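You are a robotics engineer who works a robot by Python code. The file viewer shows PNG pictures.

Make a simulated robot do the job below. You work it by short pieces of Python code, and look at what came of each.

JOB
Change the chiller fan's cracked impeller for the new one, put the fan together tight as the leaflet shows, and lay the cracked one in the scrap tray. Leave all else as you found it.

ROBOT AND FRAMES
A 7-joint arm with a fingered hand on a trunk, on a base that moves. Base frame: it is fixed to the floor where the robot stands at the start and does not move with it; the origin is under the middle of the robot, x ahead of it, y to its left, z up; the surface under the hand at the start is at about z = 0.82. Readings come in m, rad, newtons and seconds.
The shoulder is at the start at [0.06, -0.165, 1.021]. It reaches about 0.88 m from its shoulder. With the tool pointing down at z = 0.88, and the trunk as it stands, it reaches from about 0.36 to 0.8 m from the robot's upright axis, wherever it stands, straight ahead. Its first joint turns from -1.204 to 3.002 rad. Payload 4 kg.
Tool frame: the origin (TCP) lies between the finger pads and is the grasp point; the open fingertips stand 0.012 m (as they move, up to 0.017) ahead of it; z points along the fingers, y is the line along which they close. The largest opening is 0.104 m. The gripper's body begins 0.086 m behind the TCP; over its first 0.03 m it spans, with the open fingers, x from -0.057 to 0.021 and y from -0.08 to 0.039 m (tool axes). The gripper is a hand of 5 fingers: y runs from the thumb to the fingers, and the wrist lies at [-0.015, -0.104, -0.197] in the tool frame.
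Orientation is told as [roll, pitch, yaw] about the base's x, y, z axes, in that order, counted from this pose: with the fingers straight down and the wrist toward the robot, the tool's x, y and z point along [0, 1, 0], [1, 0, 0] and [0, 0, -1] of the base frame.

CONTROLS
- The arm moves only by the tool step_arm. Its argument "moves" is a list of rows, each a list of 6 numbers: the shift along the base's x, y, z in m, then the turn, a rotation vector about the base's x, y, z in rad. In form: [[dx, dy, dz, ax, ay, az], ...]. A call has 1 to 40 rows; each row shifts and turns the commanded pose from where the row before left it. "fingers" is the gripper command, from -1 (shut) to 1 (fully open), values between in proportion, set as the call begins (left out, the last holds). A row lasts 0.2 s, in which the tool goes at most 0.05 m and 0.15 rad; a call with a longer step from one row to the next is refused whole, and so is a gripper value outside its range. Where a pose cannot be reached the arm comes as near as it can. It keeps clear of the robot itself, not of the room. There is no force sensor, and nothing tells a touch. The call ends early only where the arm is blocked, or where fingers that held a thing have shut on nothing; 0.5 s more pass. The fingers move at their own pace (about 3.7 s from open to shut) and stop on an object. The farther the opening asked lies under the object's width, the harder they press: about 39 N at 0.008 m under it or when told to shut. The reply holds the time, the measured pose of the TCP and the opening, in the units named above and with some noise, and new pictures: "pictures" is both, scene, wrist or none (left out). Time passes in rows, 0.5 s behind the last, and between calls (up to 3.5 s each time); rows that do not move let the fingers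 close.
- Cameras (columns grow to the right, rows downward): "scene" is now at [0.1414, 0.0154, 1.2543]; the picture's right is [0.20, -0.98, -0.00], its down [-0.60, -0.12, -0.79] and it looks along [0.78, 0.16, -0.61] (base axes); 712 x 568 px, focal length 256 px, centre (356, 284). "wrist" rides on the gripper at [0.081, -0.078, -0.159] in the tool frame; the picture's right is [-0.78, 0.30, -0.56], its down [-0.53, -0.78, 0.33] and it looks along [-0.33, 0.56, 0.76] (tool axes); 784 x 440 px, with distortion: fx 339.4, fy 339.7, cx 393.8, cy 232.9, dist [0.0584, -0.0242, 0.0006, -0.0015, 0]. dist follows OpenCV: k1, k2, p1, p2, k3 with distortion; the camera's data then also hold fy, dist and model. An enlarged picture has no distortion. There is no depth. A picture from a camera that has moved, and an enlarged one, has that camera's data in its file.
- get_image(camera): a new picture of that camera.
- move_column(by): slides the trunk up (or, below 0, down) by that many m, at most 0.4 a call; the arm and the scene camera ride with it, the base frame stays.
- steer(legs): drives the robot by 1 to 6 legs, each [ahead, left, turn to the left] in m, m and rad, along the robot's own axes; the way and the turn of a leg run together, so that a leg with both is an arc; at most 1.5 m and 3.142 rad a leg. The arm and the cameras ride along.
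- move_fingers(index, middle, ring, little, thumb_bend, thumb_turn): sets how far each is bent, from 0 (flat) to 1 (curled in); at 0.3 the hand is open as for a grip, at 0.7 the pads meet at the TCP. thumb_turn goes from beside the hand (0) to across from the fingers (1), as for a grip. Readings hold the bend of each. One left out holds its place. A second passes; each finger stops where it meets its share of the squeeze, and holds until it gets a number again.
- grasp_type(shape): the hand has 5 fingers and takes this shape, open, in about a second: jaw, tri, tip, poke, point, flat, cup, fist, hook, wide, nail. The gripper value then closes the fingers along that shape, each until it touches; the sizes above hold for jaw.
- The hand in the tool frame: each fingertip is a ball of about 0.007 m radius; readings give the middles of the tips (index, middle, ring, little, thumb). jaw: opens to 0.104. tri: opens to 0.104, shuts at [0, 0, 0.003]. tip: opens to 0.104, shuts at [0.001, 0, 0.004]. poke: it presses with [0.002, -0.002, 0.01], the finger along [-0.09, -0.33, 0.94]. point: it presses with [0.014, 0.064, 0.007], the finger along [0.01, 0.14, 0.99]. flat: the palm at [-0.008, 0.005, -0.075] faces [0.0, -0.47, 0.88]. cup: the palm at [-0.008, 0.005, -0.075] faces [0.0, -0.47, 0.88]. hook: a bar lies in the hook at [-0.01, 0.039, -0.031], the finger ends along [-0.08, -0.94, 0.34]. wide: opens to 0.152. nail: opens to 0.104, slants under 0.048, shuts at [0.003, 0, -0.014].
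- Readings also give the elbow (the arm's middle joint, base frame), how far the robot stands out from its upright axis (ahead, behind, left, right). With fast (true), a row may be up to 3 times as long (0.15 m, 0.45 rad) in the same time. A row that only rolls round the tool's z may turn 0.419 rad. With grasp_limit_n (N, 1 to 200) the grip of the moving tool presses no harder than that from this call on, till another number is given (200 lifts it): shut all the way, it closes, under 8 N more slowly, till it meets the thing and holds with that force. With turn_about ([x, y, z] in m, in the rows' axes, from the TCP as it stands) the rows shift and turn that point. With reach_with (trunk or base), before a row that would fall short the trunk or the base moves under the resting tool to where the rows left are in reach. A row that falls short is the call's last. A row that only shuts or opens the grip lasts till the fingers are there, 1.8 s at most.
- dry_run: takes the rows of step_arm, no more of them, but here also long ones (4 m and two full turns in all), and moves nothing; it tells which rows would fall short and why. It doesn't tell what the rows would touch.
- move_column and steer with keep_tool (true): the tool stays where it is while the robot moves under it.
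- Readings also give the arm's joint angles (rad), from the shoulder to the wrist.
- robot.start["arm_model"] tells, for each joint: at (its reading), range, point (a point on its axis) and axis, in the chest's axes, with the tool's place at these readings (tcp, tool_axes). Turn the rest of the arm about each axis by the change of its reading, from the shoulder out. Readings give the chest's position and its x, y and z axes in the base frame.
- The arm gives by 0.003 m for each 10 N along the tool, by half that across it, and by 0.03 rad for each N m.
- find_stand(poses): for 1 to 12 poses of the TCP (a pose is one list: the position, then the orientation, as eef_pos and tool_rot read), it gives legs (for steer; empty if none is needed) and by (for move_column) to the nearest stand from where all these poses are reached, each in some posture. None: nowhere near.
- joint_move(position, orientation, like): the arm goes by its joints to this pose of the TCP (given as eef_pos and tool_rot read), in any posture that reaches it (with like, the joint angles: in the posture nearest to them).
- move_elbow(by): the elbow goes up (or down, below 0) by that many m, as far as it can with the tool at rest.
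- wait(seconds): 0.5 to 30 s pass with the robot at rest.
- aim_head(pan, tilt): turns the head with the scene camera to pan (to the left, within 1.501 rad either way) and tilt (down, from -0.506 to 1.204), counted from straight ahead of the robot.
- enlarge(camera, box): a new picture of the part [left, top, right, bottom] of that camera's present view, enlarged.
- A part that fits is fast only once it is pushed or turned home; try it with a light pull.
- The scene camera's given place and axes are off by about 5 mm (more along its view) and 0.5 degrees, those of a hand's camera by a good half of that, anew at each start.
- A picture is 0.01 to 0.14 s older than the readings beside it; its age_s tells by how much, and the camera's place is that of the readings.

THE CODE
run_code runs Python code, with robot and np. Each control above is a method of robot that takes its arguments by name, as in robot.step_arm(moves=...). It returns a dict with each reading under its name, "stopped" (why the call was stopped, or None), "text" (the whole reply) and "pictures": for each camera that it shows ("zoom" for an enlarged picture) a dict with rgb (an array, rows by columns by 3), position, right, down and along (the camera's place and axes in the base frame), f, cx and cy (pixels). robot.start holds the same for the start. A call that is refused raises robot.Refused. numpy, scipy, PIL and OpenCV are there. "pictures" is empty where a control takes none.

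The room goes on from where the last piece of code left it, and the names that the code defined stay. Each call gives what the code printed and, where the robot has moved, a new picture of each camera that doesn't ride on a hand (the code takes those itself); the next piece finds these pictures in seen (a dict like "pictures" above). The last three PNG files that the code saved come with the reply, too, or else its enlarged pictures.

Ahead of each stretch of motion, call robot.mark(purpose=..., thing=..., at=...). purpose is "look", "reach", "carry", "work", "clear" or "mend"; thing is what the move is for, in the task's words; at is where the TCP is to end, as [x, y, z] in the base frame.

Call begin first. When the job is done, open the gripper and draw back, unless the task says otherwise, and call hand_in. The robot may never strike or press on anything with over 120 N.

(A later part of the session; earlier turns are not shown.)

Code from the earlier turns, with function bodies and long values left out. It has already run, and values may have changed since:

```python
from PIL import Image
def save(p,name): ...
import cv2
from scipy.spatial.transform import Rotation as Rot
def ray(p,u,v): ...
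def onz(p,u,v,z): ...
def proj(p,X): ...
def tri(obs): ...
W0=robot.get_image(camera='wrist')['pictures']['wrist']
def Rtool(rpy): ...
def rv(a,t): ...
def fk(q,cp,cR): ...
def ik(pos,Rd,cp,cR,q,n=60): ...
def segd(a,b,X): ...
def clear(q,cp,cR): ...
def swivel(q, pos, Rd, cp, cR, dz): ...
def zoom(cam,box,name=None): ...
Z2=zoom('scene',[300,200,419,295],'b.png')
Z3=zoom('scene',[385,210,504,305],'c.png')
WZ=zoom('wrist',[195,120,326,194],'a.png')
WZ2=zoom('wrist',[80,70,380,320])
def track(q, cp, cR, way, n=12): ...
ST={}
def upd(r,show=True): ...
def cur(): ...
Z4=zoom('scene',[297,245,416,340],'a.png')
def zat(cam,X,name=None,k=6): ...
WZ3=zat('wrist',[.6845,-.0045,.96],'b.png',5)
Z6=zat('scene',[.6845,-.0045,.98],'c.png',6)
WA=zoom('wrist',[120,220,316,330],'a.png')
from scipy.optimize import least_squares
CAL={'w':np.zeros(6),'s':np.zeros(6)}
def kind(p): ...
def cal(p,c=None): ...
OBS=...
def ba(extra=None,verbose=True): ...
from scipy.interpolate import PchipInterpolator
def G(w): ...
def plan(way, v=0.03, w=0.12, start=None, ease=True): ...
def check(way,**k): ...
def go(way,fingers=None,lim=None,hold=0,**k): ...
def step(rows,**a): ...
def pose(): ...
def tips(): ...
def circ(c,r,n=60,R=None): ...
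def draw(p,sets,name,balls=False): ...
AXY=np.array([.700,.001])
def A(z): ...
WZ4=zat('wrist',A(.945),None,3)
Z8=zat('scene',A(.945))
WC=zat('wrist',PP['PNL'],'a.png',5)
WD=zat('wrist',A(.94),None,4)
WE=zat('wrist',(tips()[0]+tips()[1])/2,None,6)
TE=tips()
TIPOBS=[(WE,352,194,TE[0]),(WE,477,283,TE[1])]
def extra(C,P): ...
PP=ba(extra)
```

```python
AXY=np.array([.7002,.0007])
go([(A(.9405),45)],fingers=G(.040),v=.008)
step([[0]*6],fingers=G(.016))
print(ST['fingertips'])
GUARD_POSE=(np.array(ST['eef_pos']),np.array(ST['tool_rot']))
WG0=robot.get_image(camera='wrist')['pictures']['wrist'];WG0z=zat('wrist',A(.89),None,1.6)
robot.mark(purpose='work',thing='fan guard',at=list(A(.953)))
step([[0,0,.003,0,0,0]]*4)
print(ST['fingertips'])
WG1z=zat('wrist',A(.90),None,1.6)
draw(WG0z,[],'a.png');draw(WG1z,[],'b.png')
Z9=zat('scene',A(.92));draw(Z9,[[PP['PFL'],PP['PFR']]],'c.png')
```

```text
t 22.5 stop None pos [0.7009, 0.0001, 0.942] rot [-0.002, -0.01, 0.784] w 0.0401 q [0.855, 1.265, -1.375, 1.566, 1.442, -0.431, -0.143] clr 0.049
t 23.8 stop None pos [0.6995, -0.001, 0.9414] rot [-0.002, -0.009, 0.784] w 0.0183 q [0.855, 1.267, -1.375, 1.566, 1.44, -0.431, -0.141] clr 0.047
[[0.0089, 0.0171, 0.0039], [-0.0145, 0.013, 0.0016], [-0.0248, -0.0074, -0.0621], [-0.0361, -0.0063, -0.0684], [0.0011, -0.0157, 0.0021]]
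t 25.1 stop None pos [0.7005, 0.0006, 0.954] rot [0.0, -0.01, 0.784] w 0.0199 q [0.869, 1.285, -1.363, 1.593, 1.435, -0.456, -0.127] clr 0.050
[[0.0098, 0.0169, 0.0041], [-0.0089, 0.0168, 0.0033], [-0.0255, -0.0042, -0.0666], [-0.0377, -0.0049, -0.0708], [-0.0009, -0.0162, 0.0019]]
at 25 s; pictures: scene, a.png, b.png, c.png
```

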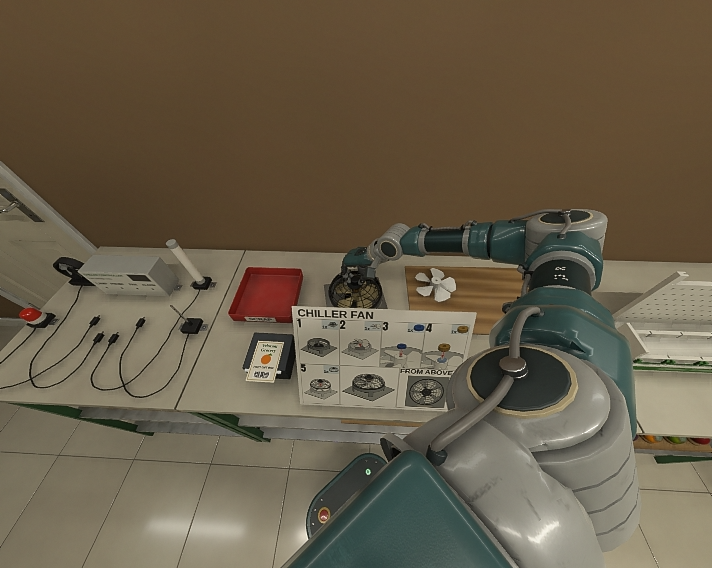

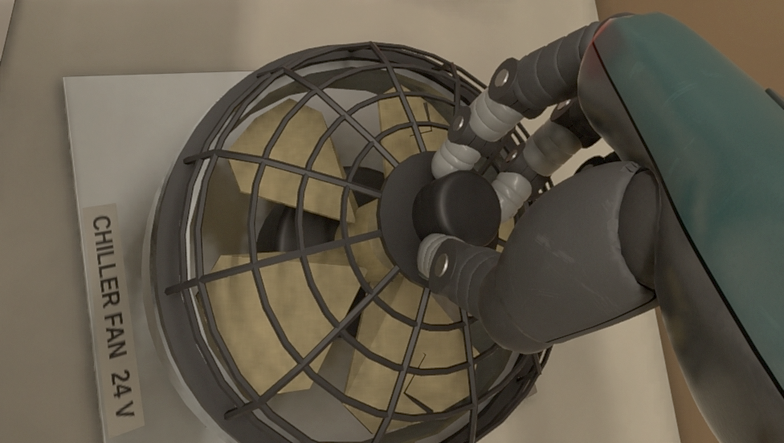

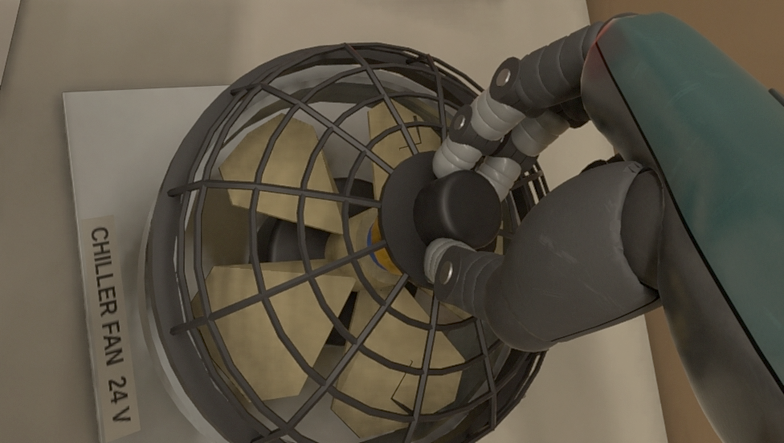

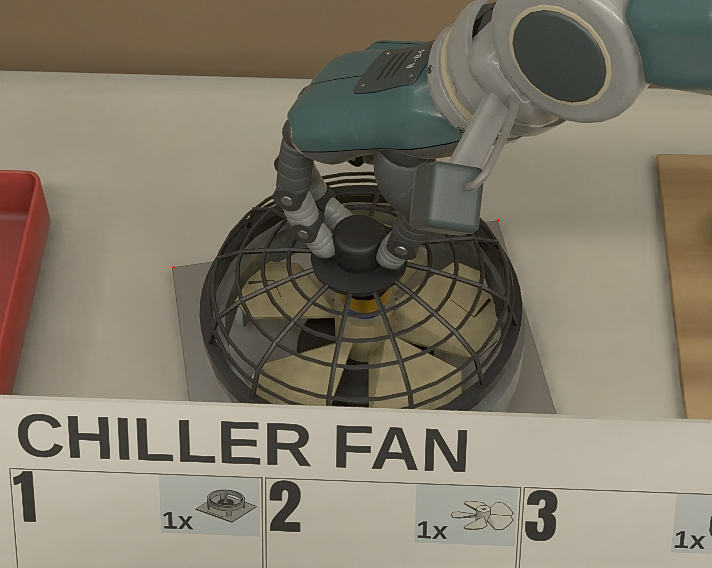

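```python
def ctri(obs): return tri([(cal(p),u,v) for p,u,v in obs])
print('foot a',ctri([(WZ2,208,250),(WA,393,240),(WG0z,185,161)]))
print('foot a2',ctri([(WZ2,194,151),(WA,393,240),(WG0z,185,161)]))
def oncyl(p,u,v,r,c=None):
    c=AXY if c is None else c
    o,d=ray(cal(p),u,v);a=d[:2]@d[:2];b=2*d[:2]@(o[:2]-c);cc=(o[:2]-c)@(o[:2]-c)-r*r
    D=max(b*b-4*a*cc,0);return [o+d*(-b+s*np.sqrt(D))/(2*a) for s in(-1,1)]
def fitcirc(obs,c=None,z=None,r=None,x0=(.70,0,.9,.02)):
    R=[ray(cal(p),u,v) for p,L in obs for u,v in L]
    def un(x):
        x=np.array(x)
        if c is not None:x[:2]=c
        if z is not None:x[2]=z
        if r is not None:x[3]=r
        return x
    def f(x):
        x=un(x);return [np.linalg.norm((o+d*(x[2]-o[2])/d[2])[:2]-x[:2])-x[3] for o,d in R]
    s=least_squares(f,x0,x_scale=.01);return un(s.x),np.round(np.array(f(s.x))*1000,1)
print('feet',fitcirc([(WZ2,[(194,151),(208,250),(283,335),(392,371),(491,357)]),(WG0z,[(185,161),(167,292),(226,417),(257,73)]),(WZ3,[(712,349)])],c=AXY))
print('rim outer',fitcirc([(WZ2,[(184,195),(230,313),(400,381),(470,377)]),(WG0z,[(150,265),(166,180),(180,385)])],c=AXY))
GP=np.array([.552,-.458])
way=[(A(.995),45),([.665,-.10,1.02],36),([.575,-.39,1.0],12),([*GP,.93],8),([*GP,.905],8)]
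check(way,v=.04);
```

```text
foot a (array([0.6295, 0.0513, 0.8901]), [0.0009538291457460047, 0.0010732890453444698, 0.0005169593986392965])
foot a2 (array([0.5949, 0.0208, 1.0486]), [0.002601223453369053, 0.0031600419850325826, 0.00540269170481236])
feet (array([0.7002, 0.0007, 0.8935, 0.0871]), array([-0.7, -0.6,  0.9,  0.5,  0.4, -0.3, -0.2, -0.6,  0.1,  0.4]))
rim outer (array([0.7002, 0.0007, 0.8775, 0.0897]), array([-0.4,  1. , -1.4,  1.7, -0.5, -0.4,  0. ]))
rows 16 model clr 0.054 err 0.0011 [ 2.4391  2.1259 -2.5356  0.874   1.9712 -0.7785 -1.1168] | dry: every row is in reach
at 25 s; pictures: scene
```

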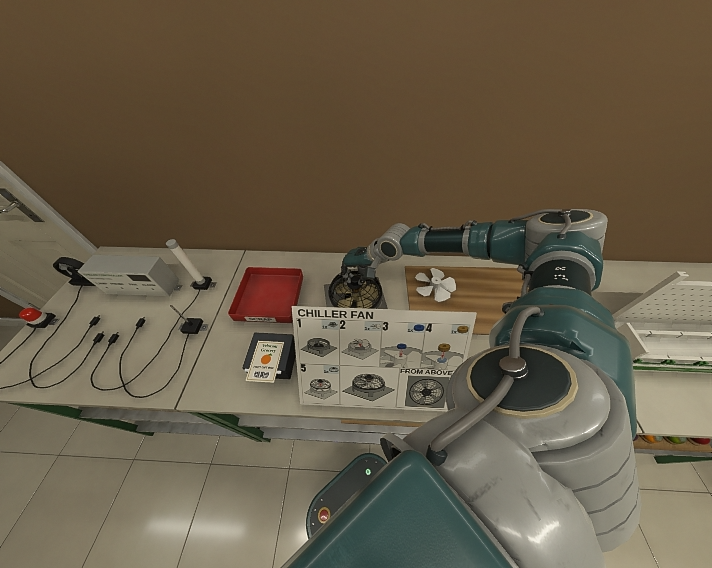

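```python
robot.mark(purpose='carry',thing='fan guard',at=[*GP,.89])
go(way,v=.035)
print(ST['fingertips'],ST['elbow'],ST['chest position'])
W3=robot.get_image(camera='wrist')['pictures']['wrist'];draw(W3,[],'a.png')
Z10=zat('scene',[.60,-.40,.86],None,5);draw(Z10,[],'b.png')
Z11=zat('scene',A(.89));draw(Z11,[],'c.png')
```

```text
t 30.0 stop None pos [0.5511, -0.4573, 0.9054] rot [-0.005, 0.001, 0.146] w 0.0201 q [2.388, 2.117, -2.543, 0.913, 2.005, -0.744, -1.11] clr 0.151
[[0.0091, 0.0172, 0.0039], [-0.009, 0.0171, 0.0033], [-0.0255, -0.0042, -0.0666], [-0.0377, -0.0049, -0.0708], [0.0008, -0.0154, 0.0014]] [0.2182, -0.3048, 1.2367] [0.0875, 0.1339, 1.3712]
at 30 s; pictures: scene, a.png, b.png, c.png
```

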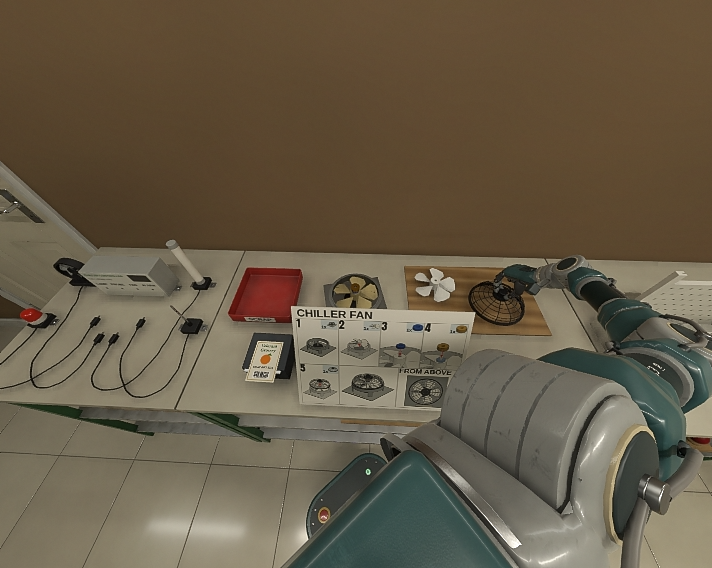

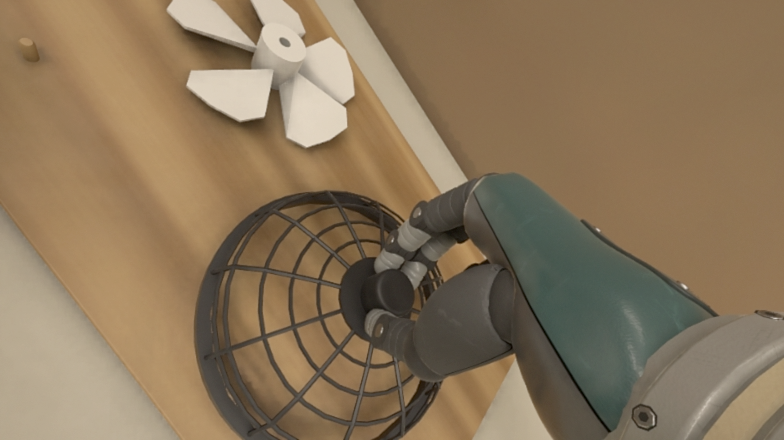

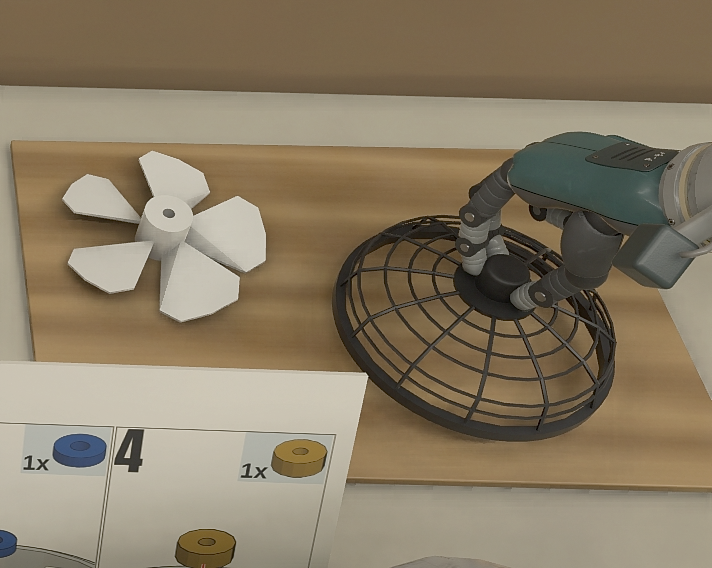

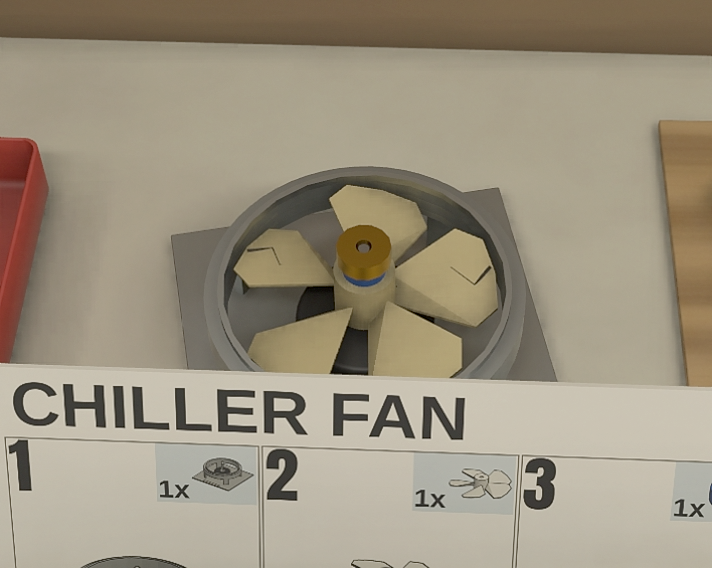

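```python
def fit3(obs,r,x0):
    R=[ray(cal(p),u,v) for p,L in obs for u,v in L]
    def f(x):
        n=np.array([x[3],x[4],1.]);n/=np.linalg.norm(n)
        return [np.linalg.norm(o+d*((x[:3]-o)@n)/(d@n)-x[:3])-(r if r else x[5]) for o,d in R]
    s=least_squares(f,x0,x_scale=.01);return s.x,np.round(np.array(f(s.x))*1000,1)
print(fit3([(W3,[(195,335),(199,290),(215,252),(203,382),(222,418),(241,438)]),(Z10,[(332,305),(343,348),(400,408),(450,431),(510,442),(570,433),(603,406)])],None,[.55,-.45,.845,0,0,.09]))
WN=zoom('wrist',[150,0,412,147]);draw(WN,[],'a.png')
WN2=zoom('wrist',[215,15,346,89]);draw(WN2,[],'b.png')
WP=zoom('wrist',[0,10,131,84]);draw(WP,[],'c.png')
```

```text
(array([ 0.5554, -0.4581,  0.8557, -0.1321,  0.1111,  0.0945]), array([-0.3,  0.4,  0.4, -0. , -0.2, -0.7, -1.2,  1.3,  0.4, -1. , -0.4,  1.5, -0.2]))
at 30 s; pictures: a.png, b.png, c.png
```

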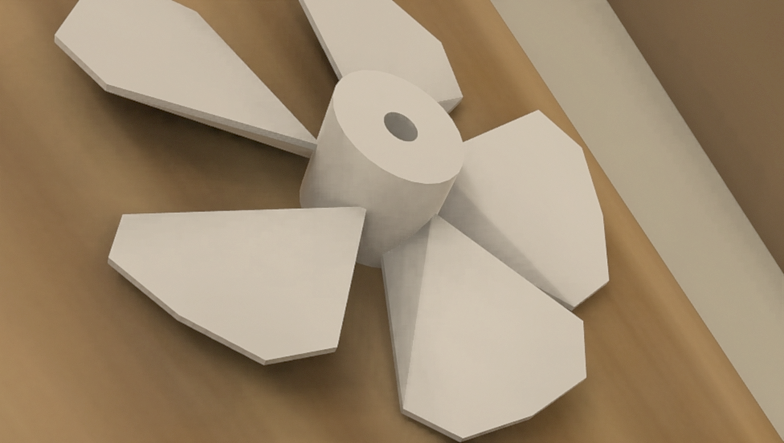

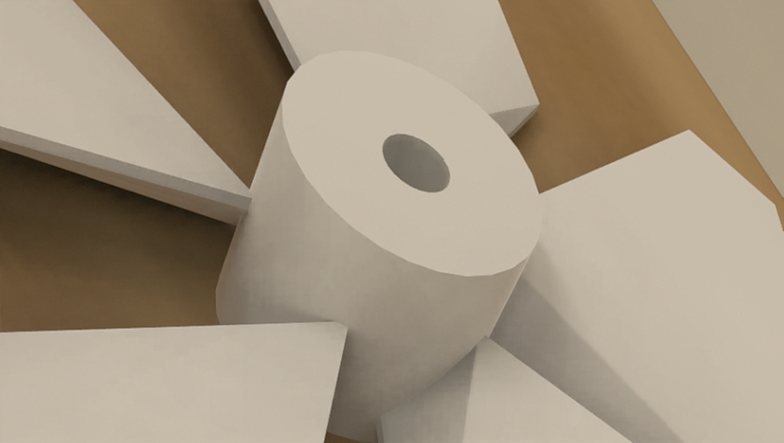

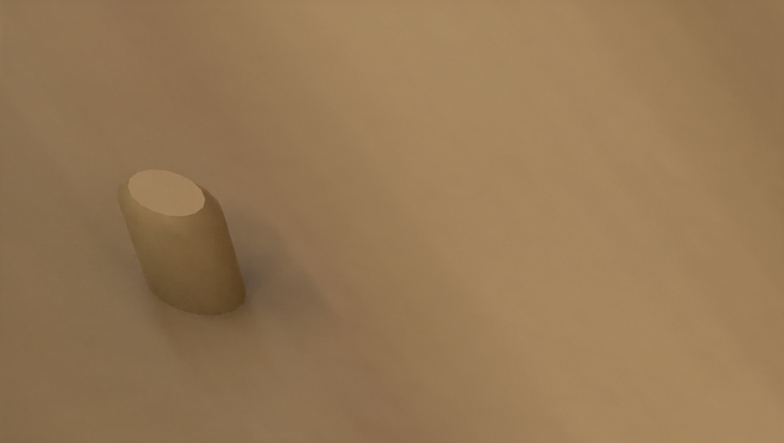

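```python
OBS['NEW']+= [(WN2,416.5,163),(Z10,169,213.5)]
OBS['BT1']=[(WN,539,110),(Z10,238,195.5),(Z3,435,281)]
OBS['BT2']=[(WN,122,214),(Z10,73,247),(Z3,213,300)]
OBS['BT3']=[(WN,583,320),(Z10,240,277),(Z3,396,373)]
OBS['BR1']=[(WN,365,207),(Z10,153,241),(Z3,308,310)]
OBS['BFL']+=[(Z10,12,140.5)]
OBS['PEG']=[(WP,167,192),(W0,300+401*131/784,366+382*131/784)]
OBS['PFL']+=[(Z11,171.5,235)];OBS['PFR']+=[(Z11,498,188)]
del OBS['TFRf'],OBS['L1']
np.set_printoptions(legacy='1.25')
PP=ba(extra)
pg=PP['PEG']
print('peg foot',fitcirc([(WP,[(246,297),(232,312),(210,315),(180,310),(153,294)])],c=pg[:2],x0=(0,0,.83,.004)))
nw=PP['NEW']
print('hub top',fitcirc([(WN2,[(282,103),(345,51),(544,218),(470,276),(420,66),(350,227)])],z=nw[2],x0=(*nw,.016)))
print('hole',fitcirc([(WN2,[(383,150),(400,134),(450,176),(433,192)])],z=nw[2],x0=(*nw,.004)))
print('hub foot',fitcirc([(WN,[(300,197),(360,263),(380,267)])],c=nw[:2],r=.016,x0=(0,0,.83,.016)))
print('nut',oncyl(Z11,363.5,246,0)[0],'hubtop',oncyl(Z11,364,295,.016)[0],'spacer bot',oncyl(Z11,364,286,.012)[0],'nut bot',oncyl(Z11,364,279,.014)[0])
```

```text
{'w': array([-0.0033, -0.0025, -0.0037, -0.0024,  0.0024,  0.    ]), 's': array([-0.0049, -0.0031, -0.0058, -0.0064,  0.0008,  0.0016])} [0.0007 0.0008 0.0011 0.003  0.003  0.0022 0.0034 0.0036 0.0031 0.004  0.0036 0.0021] 407.87281202447866
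PNL [0.6064 0.115  0.8233] [0.0009 0.001  0.0035] [0.6, 1.0, 0.3, 1.2]
PFR [ 0.7924 -0.1137  0.8233] [0.0023 0.0011 0.0035] [1.0, 1.8, 1.5, 1.2]
PFL [0.8136 0.094  0.8233] [0.0024 0.001  0.0035] [0.8, 1.4, 0.7, 0.8, 0.6]
PNR [ 0.5852 -0.0923  0.8233] [0.001  0.001  0.0035] [0.5, 0.8]
DISC [0.6993 0.0007 0.9275] [0.0015 0.0004 0.0025] [0.7, 0.8, 0.4, 0.8, 2.2, 1.1]
TOP [0.6994 0.0008 0.9463] [0.0015 0.0004 0.0025] [0.7, 0.3, 0.9]
BFL [ 0.8352 -0.2482  0.7996] [0.0157 0.0107 0.0199] [0.7, 0.3, 0.7]
TFR [0.8778 0.163  0.8648] [0.004  0.0018 0.0043] [0.2, 0.7, 0.6]
LTL [0.5627 0.1935 1.0884] [0.0028 0.0018 0.0037] [0.6, 0.2, 0.1]
LTR [ 0.4273 -0.2047  1.0929] [0.0021 0.002  0.0042] [0.4, 0.3, 0.5]
NEW [ 0.6869 -0.2978  0.8649] [0.0016 0.0009 0.0018] [1.5, 0.6, 0.5, 0.4]
SEAM [1.0945 0.3795 0.814 ] [0.0086 0.0042 0.0073] [4.5, 1.1, 1.4]
BT1 [ 0.6584 -0.3313  0.9169] [0.0029 0.001  0.0025] [2.0, 10.1, 9.3]
BT2 [ 0.7086 -0.2459  0.7904] [0.005  0.0015 0.0034] [38.3, 16.1, 18.0]
BT3 [ 0.6689 -0.3562  0.8086] [0.0047 0.0012 0.0037] [50.6, 13.0, 10.2]
BR1 [ 0.6926 -0.2949  0.8284] [0.002  0.001  0.0023] [0.2, 2.6, 2.7]
PEG [ 0.5682 -0.2196  0.8388] [0.001  0.0012 0.0017] [0.2, 1.5]
peg foot (array([ 0.5682, -0.2196,  0.8269,  0.0036]), array([ 0.1,  0.2, -0. , -0.1, -0.2]))
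hub top (array([ 0.6863, -0.2979,  0.8649,  0.0168]), array([-0. , -0.2,  0.1, -0.2,  0.1,  0.2]))
hole (array([ 0.6863, -0.2978,  0.8649,  0.0043]), array([ 0., -0.,  0., -0.]))
hub foot (array([ 0.6869, -0.2978,  0.8306,  0.016 ]), array([ 0.6, -0. , -0.2]))
nut [0.7001 0.0003 0.92  ] hubtop [0.6847 0.0045 0.8965] spacer bot [0.6885 0.0034 0.8994] nut bot [0.6866 0.0039 0.9087]
at 30 s; pictures: none, as the robot has not moved
```

```python
for k in('BT1','BT2','BT3','BR1'):del OBS[k]
PP=ba(extra)
pg=PP['PEG'];nw=PP['NEW']
print('peg foot',fitcirc([(WP,[(246,297),(232,312),(210,315),(180,310),(153,294)])],c=pg[:2],x0=(0,0,.83,.004)))
print('hub top',fitcirc([(WN2,[(282,103),(345,51),(544,218),(470,276),(420,66),(350,227)])],z=nw[2],x0=(*nw,.016)))
print('hub foot',fitcirc([(WN,[(300,197),(360,263),(380,267)])],c=nw[:2],r=.017,x0=(0,0,.83,.016)))
AXY=PP['DISC'][:2].copy()
print('nut',oncyl(Z11,363.5,246,0)[0],'hubtop',oncyl(Z11,364,295,.017)[0],'spacer bot',oncyl(Z11,364,286,.012)[0],'nut bot',oncyl(Z11,364,279,.014)[0])
for px in[(365,207),(437,214),(318,140)]:print('root',oncyl(WN,*px,.017,nw[:2])[0])
print(fit3([(W3,[(195,335),(199,290),(215,252),(203,382),(222,418),(241,438)]),(Z10,[(332,305),(343,348),(400,408),(450,431),(510,442),(570,433),(603,406)])],None,[.55,-.45,.845,0,0,.09]))
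```

```text
{'w': array([-0.0031, -0.0023, -0.0034, -0.0017,  0.0019, -0.0008]), 's': array([-0.0025,  0.0026,  0.0015, -0.0003, -0.0027,  0.0058])} [0.0007 0.0008 0.0011 0.003  0.0029 0.0022 0.0032 0.0035 0.003  0.004  0.0035 0.0022] 12.813542089430285
PNL [0.6067 0.115  0.8226] [0.0009 0.001  0.0034] [0.6, 1.1, 0.1, 1.1]
PFR [ 0.7931 -0.1134  0.8226] [0.0022 0.0011 0.0034] [0.8, 0.8, 0.4, 0.2]
PFL [0.8142 0.0942 0.8227] [0.0023 0.001  0.0034] [0.8, 1.1, 0.2, 0.0, 0.2]
PNR [ 0.5858 -0.0924  0.8227] [0.001  0.001  0.0034] [0.3, 0.5]
DISC [0.6999 0.0008 0.9264] [0.0015 0.0004 0.0025] [0.7, 0.7, 0.7, 0.5, 1.0, 0.8]
TOP [0.6999 0.0008 0.9457] [0.0015 0.0004 0.0024] [0.7, 0.3, 1.0]
BFL [ 0.8186 -0.2354  0.8206] [0.0145 0.0098 0.0183] [0.4, 0.1, 0.5]
TFR [0.8761 0.1622 0.8667] [0.004  0.0018 0.0043] [0.0, 0.1, 0.2]
LTL [0.5647 0.1924 1.0835] [0.0028 0.0018 0.0037] [0.6, 0.5, 0.2]
LTR [ 0.4295 -0.2052  1.0843] [0.0022 0.002  0.0042] [0.4, 0.2, 0.2]
NEW [ 0.6894 -0.2965  0.8616] [0.0016 0.0009 0.0018] [0.6, 0.5, 0.3, 0.6]
SEAM [1.0929 0.3772 0.8173] [0.0083 0.0041 0.007 ] [2.3, 0.6, 1.3]
PEG [ 0.5683 -0.2197  0.8386] [0.001  0.0012 0.0017] [0.2, 1.2]
peg foot (array([ 0.5683, -0.2197,  0.8266,  0.0036]), array([ 0.1,  0.1, -0. , -0.1, -0.1]))
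hub top (array([ 0.6898, -0.2966,  0.8616,  0.017 ]), array([-0. , -0.2,  0. , -0.2,  0.1,  0.2]))
hub foot (array([ 0.6894, -0.2965,  0.8287,  0.017 ]), array([-0.3,  0.1, -0. ]))
nut [0.6999 0.0009 0.9197] hubtop [0.6836 0.0056 0.8981] spacer bot [0.6884 0.0042 0.8996] nut bot [0.6864 0.0046 0.9087]
root [ 0.6735 -0.3025  0.848 ]
root [ 0.6929 -0.3131  0.8454]
root [ 0.6785 -0.2834  0.8489]
(array([ 0.5546, -0.4573,  0.8553, -0.0885,  0.095 ,  0.0932]), array([-0.3,  0.4,  0.5, -0. , -0.2, -0.7, -1.1,  1.1,  0.5, -0.8, -0.4,  1.4, -0.1]))
at 30 s; pictures: none, as the robot has not moved
```

```python
go([([*GP,.884],8)],v=.006)
print(ST['fingertips'])
W4=robot.get_image(camera='wrist')['pictures']['wrist'];draw(W4,[circ([*GP,.827],.092)],'a.png')
Z12=zat('scene',[.56,-.45,.86],None,6);draw(Z12,[circ([*GP,.827],.092)],'b.png')
```

```text
t 31.4 stop None pos [0.551, -0.4568, 0.8869] rot [-0.003, -0.005, 0.14] w 0.0204 q [2.546, 2.178, -2.524, 0.827, 1.866, -0.808, -1.145] clr 0.155
[[0.0092, 0.0155, 0.0034], [-0.009, 0.0165, 0.0027], [-0.0255, -0.0042, -0.0666], [-0.0377, -0.0049, -0.0708], [0.0012, -0.0168, 0.0031]]
at 31 s; pictures: scene, a.png, b.png
```

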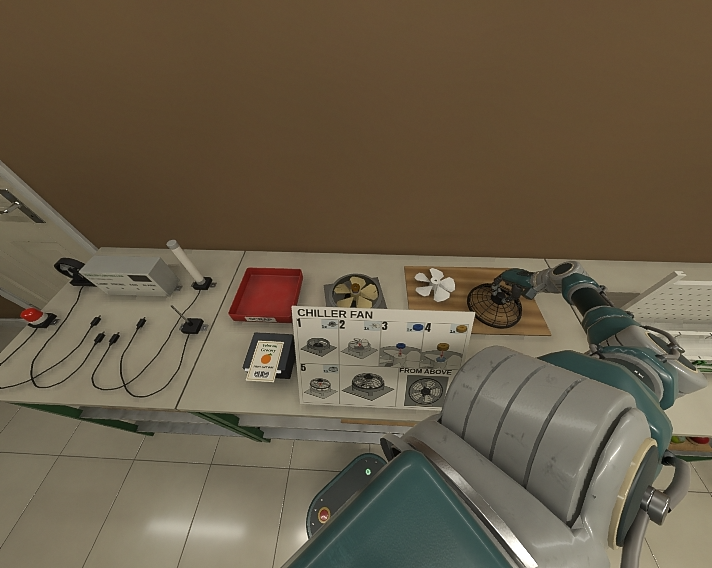

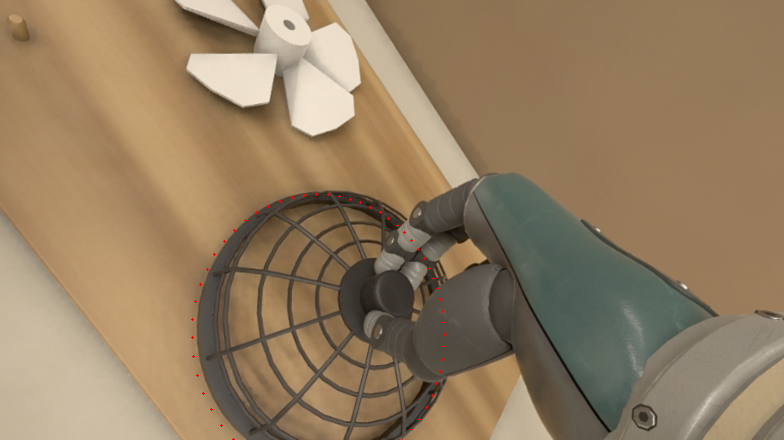

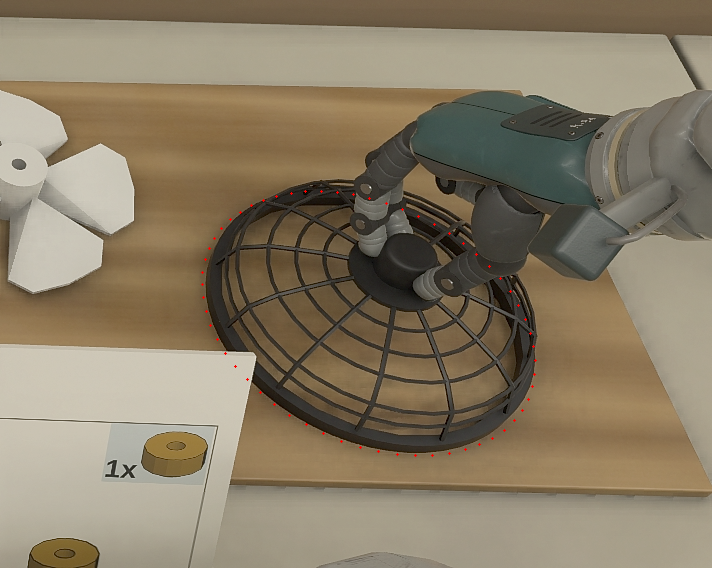

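```python
robot.mark(purpose='clear',thing='fan guard',at=[*GP,.93])
step([[0]*6],fingers=G(.05))
WG2=zat('wrist',[*GP,.88],None,4);WG2f=robot.get_image(camera='wrist')['pictures']['wrist']
draw(WG2,[],'c.png',True)
way=[([*GP,.925],8),([.585,-.37,.97],12),([.675,-.08,.975],34),(A(.955),40),(A(.938),40)]
check(way,v=.04)
robot.mark(purpose='reach',thing='nut',at=list(A(.9175)))
go(way,v=.04)
WZ5=zat('wrist',A(.91),None,5);draw(WZ5,[circ(A(.92),.014),circ(A(.90),.017)],'a.png')
Z13=zat('scene',A(.93));draw(Z13,[],'b.png',True)
```

```text
t 33.1 stop None pos [0.551, -0.4592, 0.8847] rot [-0.001, -0.003, 0.139] w 0.0508 q [2.552, 2.178, -2.525, 0.822, 1.864, -0.808, -1.147] clr 0.158
rows 15 model clr 0.049 err 0.0002 [ 1.6353  1.1361 -2.4399  1.5621  1.2535 -0.1291  0.4243] | dry: every row is in reach
t 37.4 stop None pos [0.7008, 0.0018, 0.9352] rot [0.001, 0.005, 0.696] w 0.0502 q [1.382, 1.222, -2.073, 1.576, 1.269, -0.258, 0.278] clr 0.047
at 37 s; pictures: scene, c.png, a.png, b.png
```

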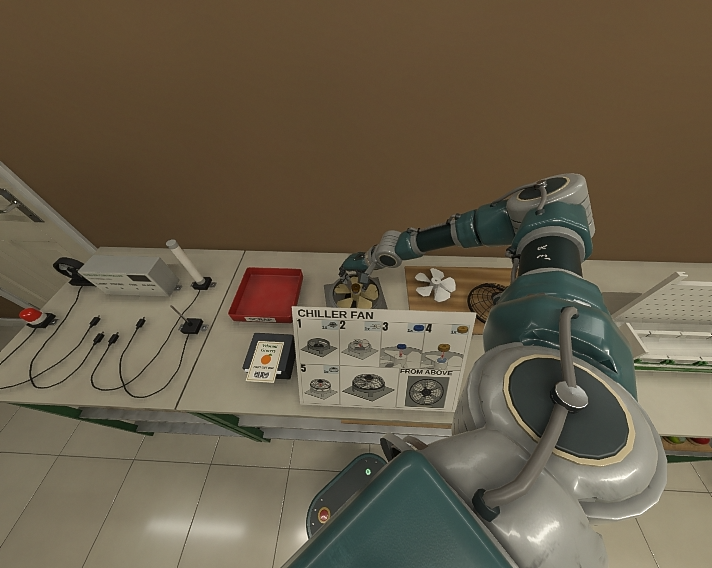

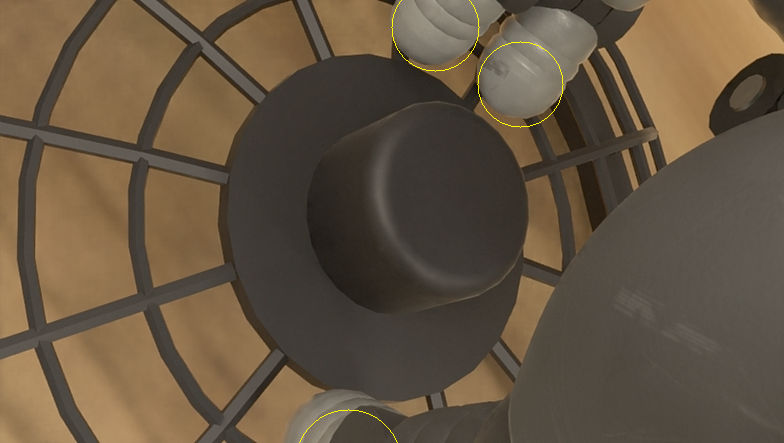

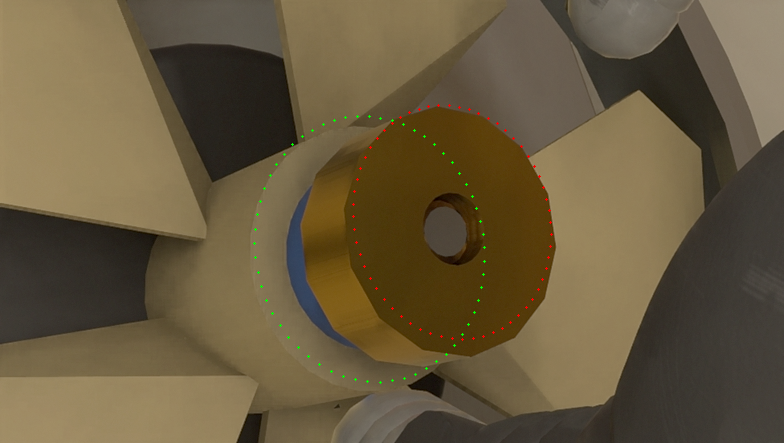

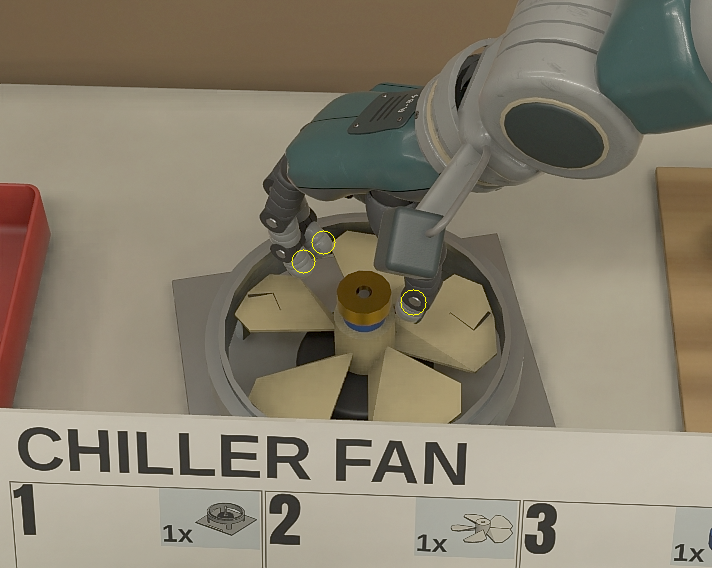

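```python
OBS['NUT0']=[(WZ5,453.5,229),(Z11,363.5,246),(Z13,363.5,291.5)];AXIS=['DISC','TOP','NUT0']
PP=ba(extra,False);print(CAL,PP['NUT0'],PP['NEW'])
AXY=PP['NUT0'][:2].copy()
zt=PP['NUT0'][2]
print('nut top',fitcirc([(WZ5,[(438,106),(478,114),(548,196),(555,246),(544,297),(513,339),(470,356),(424,346),(382,311),(353,262),(345,209),(352,160),(399,121)])],z=zt))
c=fitcirc([(WZ5,[(438,106),(478,114),(548,196),(555,246),(544,297),(513,339),(470,356),(424,346),(382,311),(353,262),(345,209),(399,121)])],z=zt)[0][:2]
print('nut bot',fitcirc([(WZ5,[(301,225),(309,282),(336,330),(377,361),(315,177)])],c=c,r=.015))
print('spacer bot',fitcirc([(WZ5,[(287,250),(293,213),(300,302),(330,337)])],c=c))
print('hub top',fitcirc([(WZ5,[(251,250),(265,185),(300,143),(262,308),(305,367),(375,391)])],c=c))
print('shaft top',oncyl(WZ5,445,231,0,c)[0])
P_=[robot.get_image(camera='wrist')['pictures']['wrist']['position'] for i in range(4)];print(np.array(P_))
for y1 in(150,165,178):
    check([(A(.918),38),(A(.918),y1)],w=.14)
```

```text
{'w': array([-0.0031, -0.0026, -0.0033, -0.0028,  0.002 , -0.001 ]), 's': array([-0.0022,  0.0027,  0.0018, -0.0002, -0.0027,  0.0058])} [0.6996 0.0005 0.9196] [ 0.6892 -0.2967  0.8617]
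nut top (array([ 0.6996, -0.    ,  0.9196,  0.0149]), array([-0. , -0. , -0.1, -0.1,  0. ,  0.2,  0.2, -0.1, -0.5, -0.2,  0.1,  0.8, -0.4]))
nut bot (array([ 0.6997, -0.0001,  0.9082,  0.015 ]), array([ 0. , -0.1, -0. ,  0.2, -0. ]))
spacer bot (array([ 0.6997, -0.0001,  0.8995,  0.0125]), array([-0.,  0., -0., -0.]))
hub top (array([ 0.6997, -0.0001,  0.8988,  0.0172]), array([-0.1,  0.1,  0. , -0. ,  0. , -0.1]))
shaft top [ 0.6997 -0.0001  0.9172]
[[0.589  0.0135 1.0938]
 [0.589  0.0135 1.0938]
 [0.589  0.0135 1.0938]
 [0.589  0.0135 1.0938]]
rows 16 model clr 0.048 err 0.0002 [ 1.1537  0.6609 -1.6816  0.5026  2.1505 -1.6157 -2.5044] | dry: every row is in reach
rows 18 model clr 0.048 err 0.0002 [ 1.1714  0.5761 -1.7367  0.4132  2.065  -1.7013 -2.7306] | dry: every row is in reach
rows 20 model clr 0.048 err 0.0002 [ 1.1881  0.5385 -1.7892  0.4139  1.9879 -1.7318 -2.8982] | dry: every row is in reach
at 37 s; pictures: scene
```

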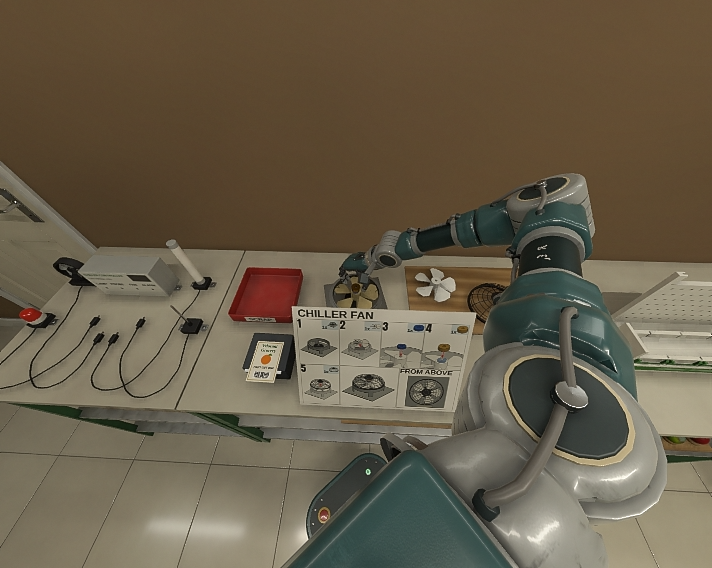

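```python
AXY=np.array([.6997,.0002])
def NP(z,yaw,off=.001): return A(z)-off*np.array([np.cos(np.radians(yaw)),np.sin(np.radians(yaw)),0])
go([(NP(.9175,36),36)],fingers=G(.042),v=.008)
step([[0]*6],fingers=G(.020));print(ST['fingertips'])
Wa=zat('wrist',A(.912),None,5);draw(Wa,[circ(A(.9196),.015)],'a.png')
robot.mark(purpose='work',thing='nut',at=list(A(.9175)))
step([[0,0,0,0,0,np.radians(56/7)]]*7);print(ST['fingertips'])
Wb=zat('wrist',A(.912),None,5);draw(Wb,[circ(A(.9196),.015)],'b.png')
Z14=zat('scene',A(.93));draw(Z14,[],'c.png')
```

```text
t 38.5 stop None pos [0.6982, -0.0, 0.9188] rot [0.002, 0.003, 0.631] w 0.0408 q [1.272, 1.218, -1.981, 1.573, 1.019, -0.269, 0.545] clr 0.043
t 39.8 stop None pos [0.6973, 0.0018, 0.9188] rot [-0.001, 0.0, 0.631] w 0.0212 q [1.271, 1.218, -1.981, 1.573, 1.018, -0.269, 0.543] clr 0.042
[[0.0078, 0.0173, 0.0034], [-0.0116, 0.018, 0.0028], [-0.0248, -0.0073, -0.0611], [-0.0361, -0.0077, -0.0669], [0.0008, -0.0169, 0.0018]]
t 41.9 stop None pos [0.6988, -0.0005, 0.9203] rot [-0.001, -0.007, 1.604] w 0.0217 q [1.07, 1.073, -1.616, 1.124, 2.342, -0.906, -1.625] clr 0.106
[[0.0072, 0.0165, 0.0041], [-0.0082, 0.0179, 0.0038], [-0.0251, -0.0046, -0.0642], [-0.0376, -0.0061, -0.0705], [-0.0019, -0.0188, 0.0029]]
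at 42 s; pictures: scene, a.png, b.png, c.png
```

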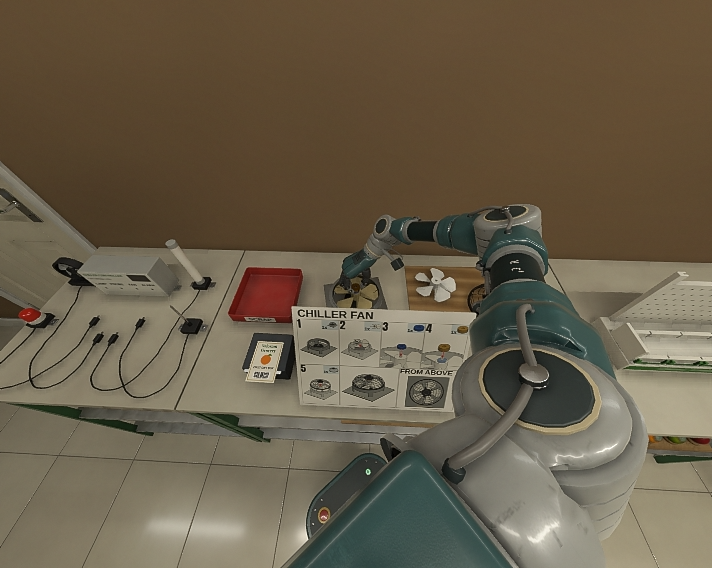

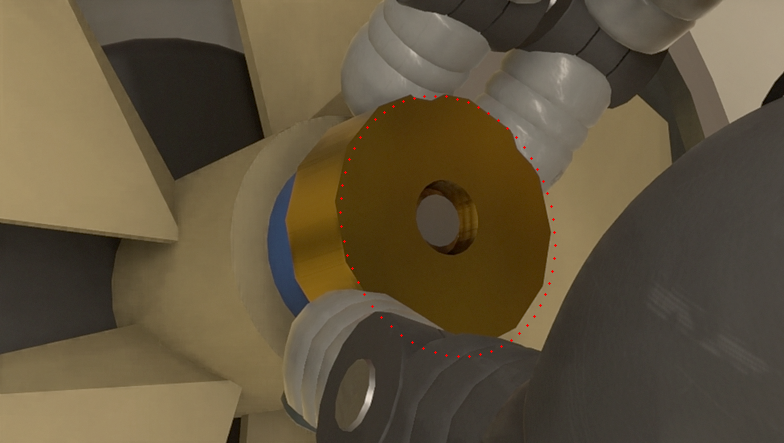

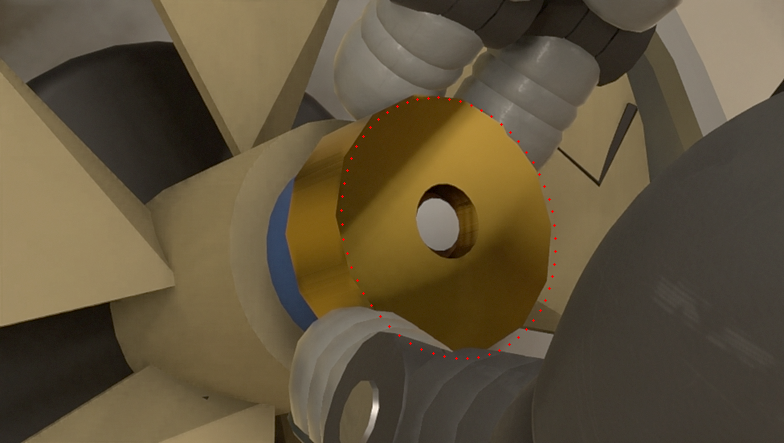

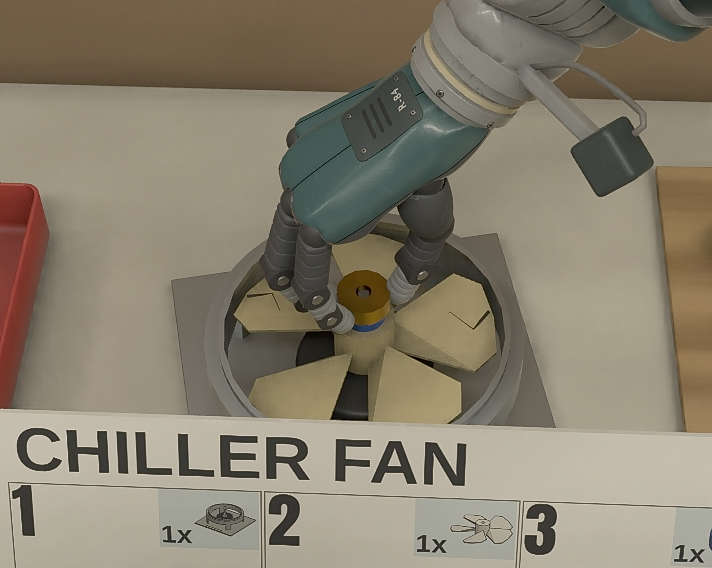

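```python
rows=[[0,0,0,0,0,np.radians(80/5)]]*5
print(robot.dry_run(moves=rows)['text'].split('\n')[0])
step(rows);print(ST['fingertips'],ST['chest position'])
Wc=zat('wrist',A(.912),None,5);draw(Wc,[circ(A(.9196),.015)],'b.png')
Wcf=robot.get_image(camera='wrist')['pictures']['wrist'];draw(Wcf,[[PP[k] for k in('PNL','PNR','PFL','PFR')]],'a.png')
```

```text
every row is in reach
t 43.8 stop None pos [0.6998, -0.0019, 0.9196] rot [-0.004, -0.001, 3.004] w 0.0218 q [1.18, 0.599, -1.707, 0.492, 1.974, -1.719, -2.782] clr 0.112
[[0.0089, 0.0156, 0.0039], [-0.0089, 0.017, 0.0037], [-0.0251, -0.0046, -0.0642], [-0.0376, -0.0061, -0.0705], [0.0011, -0.0195, 0.0033]] [0.0886, 0.1354, 1.3711]
at 44 s; pictures: scene, b.png, a.png
```

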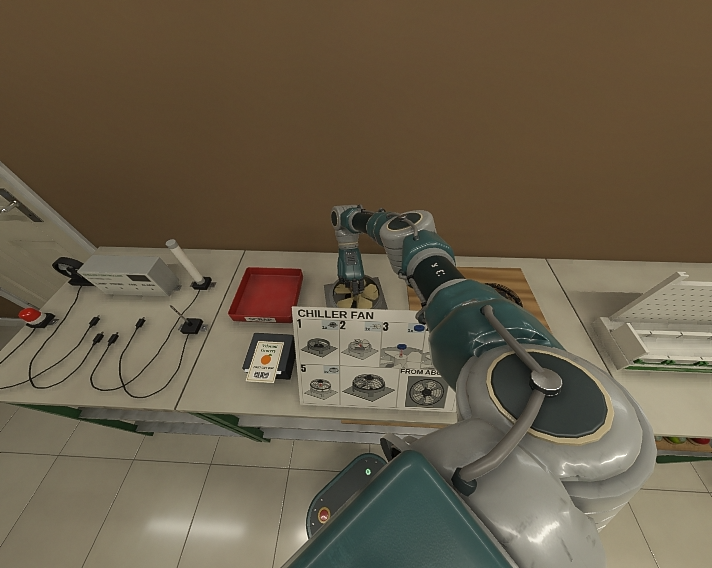

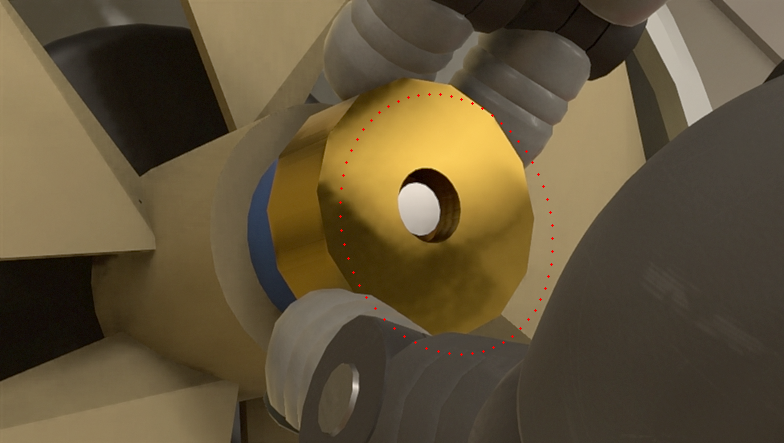

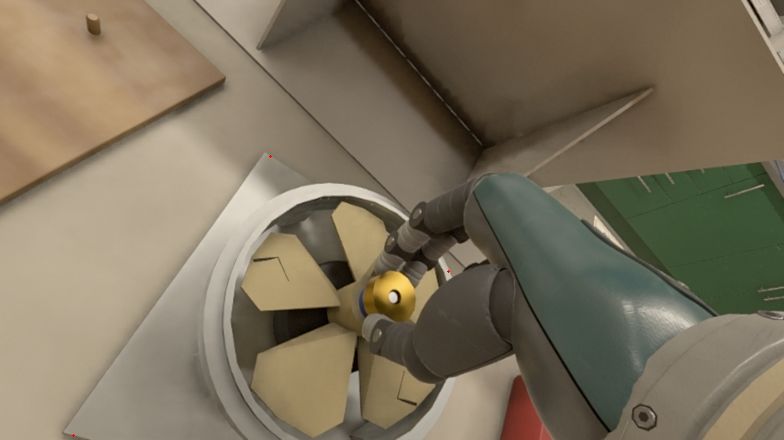

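```python
Wd=zoom('wrist',[200,115,331,189]);draw(Wd,[],'a.png')
We=zoom('wrist',[30,0,161,74]);draw(We,[],'b.png')
Wf=zoom('wrist',[10,366,141,440]);draw(Wf,[],'c.png')
OBS['SH']=[(WZ5,445,231),(Wa,437,220),(Wb,437,224),(Wc,418,208)];AXIS=['DISC','TOP','NUT0','SH']
OBS['PNR'].append((Wcf,264.5,152.5));OBS['PFR'].append((Wcf,64,433));OBS['PEG'].append((Wcf,92,16))
PP=ba(extra)
```

```text
{'w': array([-0.0031, -0.002 , -0.0032, -0.0046,  0.0038, -0.0009]), 's': array([-0.002 ,  0.0023,  0.0019, -0.0006, -0.0015,  0.0073])} [0.0007 0.0007 0.0009 0.0028 0.0028 0.002  0.003  0.0034 0.0029 0.0039 0.0033 0.0022] 26.694136763110556
PNL [0.6068 0.1141 0.8219] [0.0005 0.0006 0.0017] [1.0, 0.7, 0.5, 1.5]
PFR [ 0.793  -0.1155  0.8219] [0.0007 0.0007 0.0016] [1.2, 0.6, 0.3, 0.3, 1.3]
PFL [0.8147 0.0926 0.822 ] [0.0008 0.0006 0.0016] [1.0, 0.9, 0.0, 0.1, 0.3]
PNR [ 0.5852 -0.0939  0.8219] [0.0006 0.0006 0.0016] [0.2, 0.5, 2.0]
DISC [ 0.6999 -0.0006  0.9263] [0.0005 0.0004 0.0012] [1.2, 0.7, 0.7, 0.7, 1.1, 0.7]
TOP [ 0.6999 -0.0005  0.9456] [0.0005 0.0004 0.0013] [1.3, 0.3, 1.0]
BFL [ 0.8161 -0.236   0.8225] [0.0138 0.0095 0.0175] [0.5, 0.2, 0.6]
TFR [0.8764 0.1603 0.8665] [0.0037 0.0016 0.004 ] [0.1, 0.3, 0.0]
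LTL [0.5649 0.1911 1.0835] [0.0028 0.0016 0.0036] [0.5, 0.3, 0.1]
LTR [ 0.4292 -0.2061  1.0844] [0.0021 0.0019 0.0041] [0.7, 0.3, 0.3]
NEW [ 0.6887 -0.298   0.8615] [0.0016 0.0008 0.0017] [0.4, 0.5, 0.3, 0.7]
SEAM [1.0945 0.3752 0.8162] [0.0082 0.0038 0.0069] [2.3, 0.6, 1.1]
PEG [ 0.5673 -0.2222  0.8399] [0.0007 0.0008 0.0013] [0.2, 2.4, 1.0]
NUT0 [ 0.6999 -0.0008  0.919 ] [0.0005 0.0004 0.0013] [0.5, 0.2, 0.4]
SH [ 0.6998 -0.0007  0.9169] [0.0003 0.0003 0.0008] [0.4, 0.7, 0.6, 1.3]
at 44 s; pictures: a.png, b.png, c.png
```

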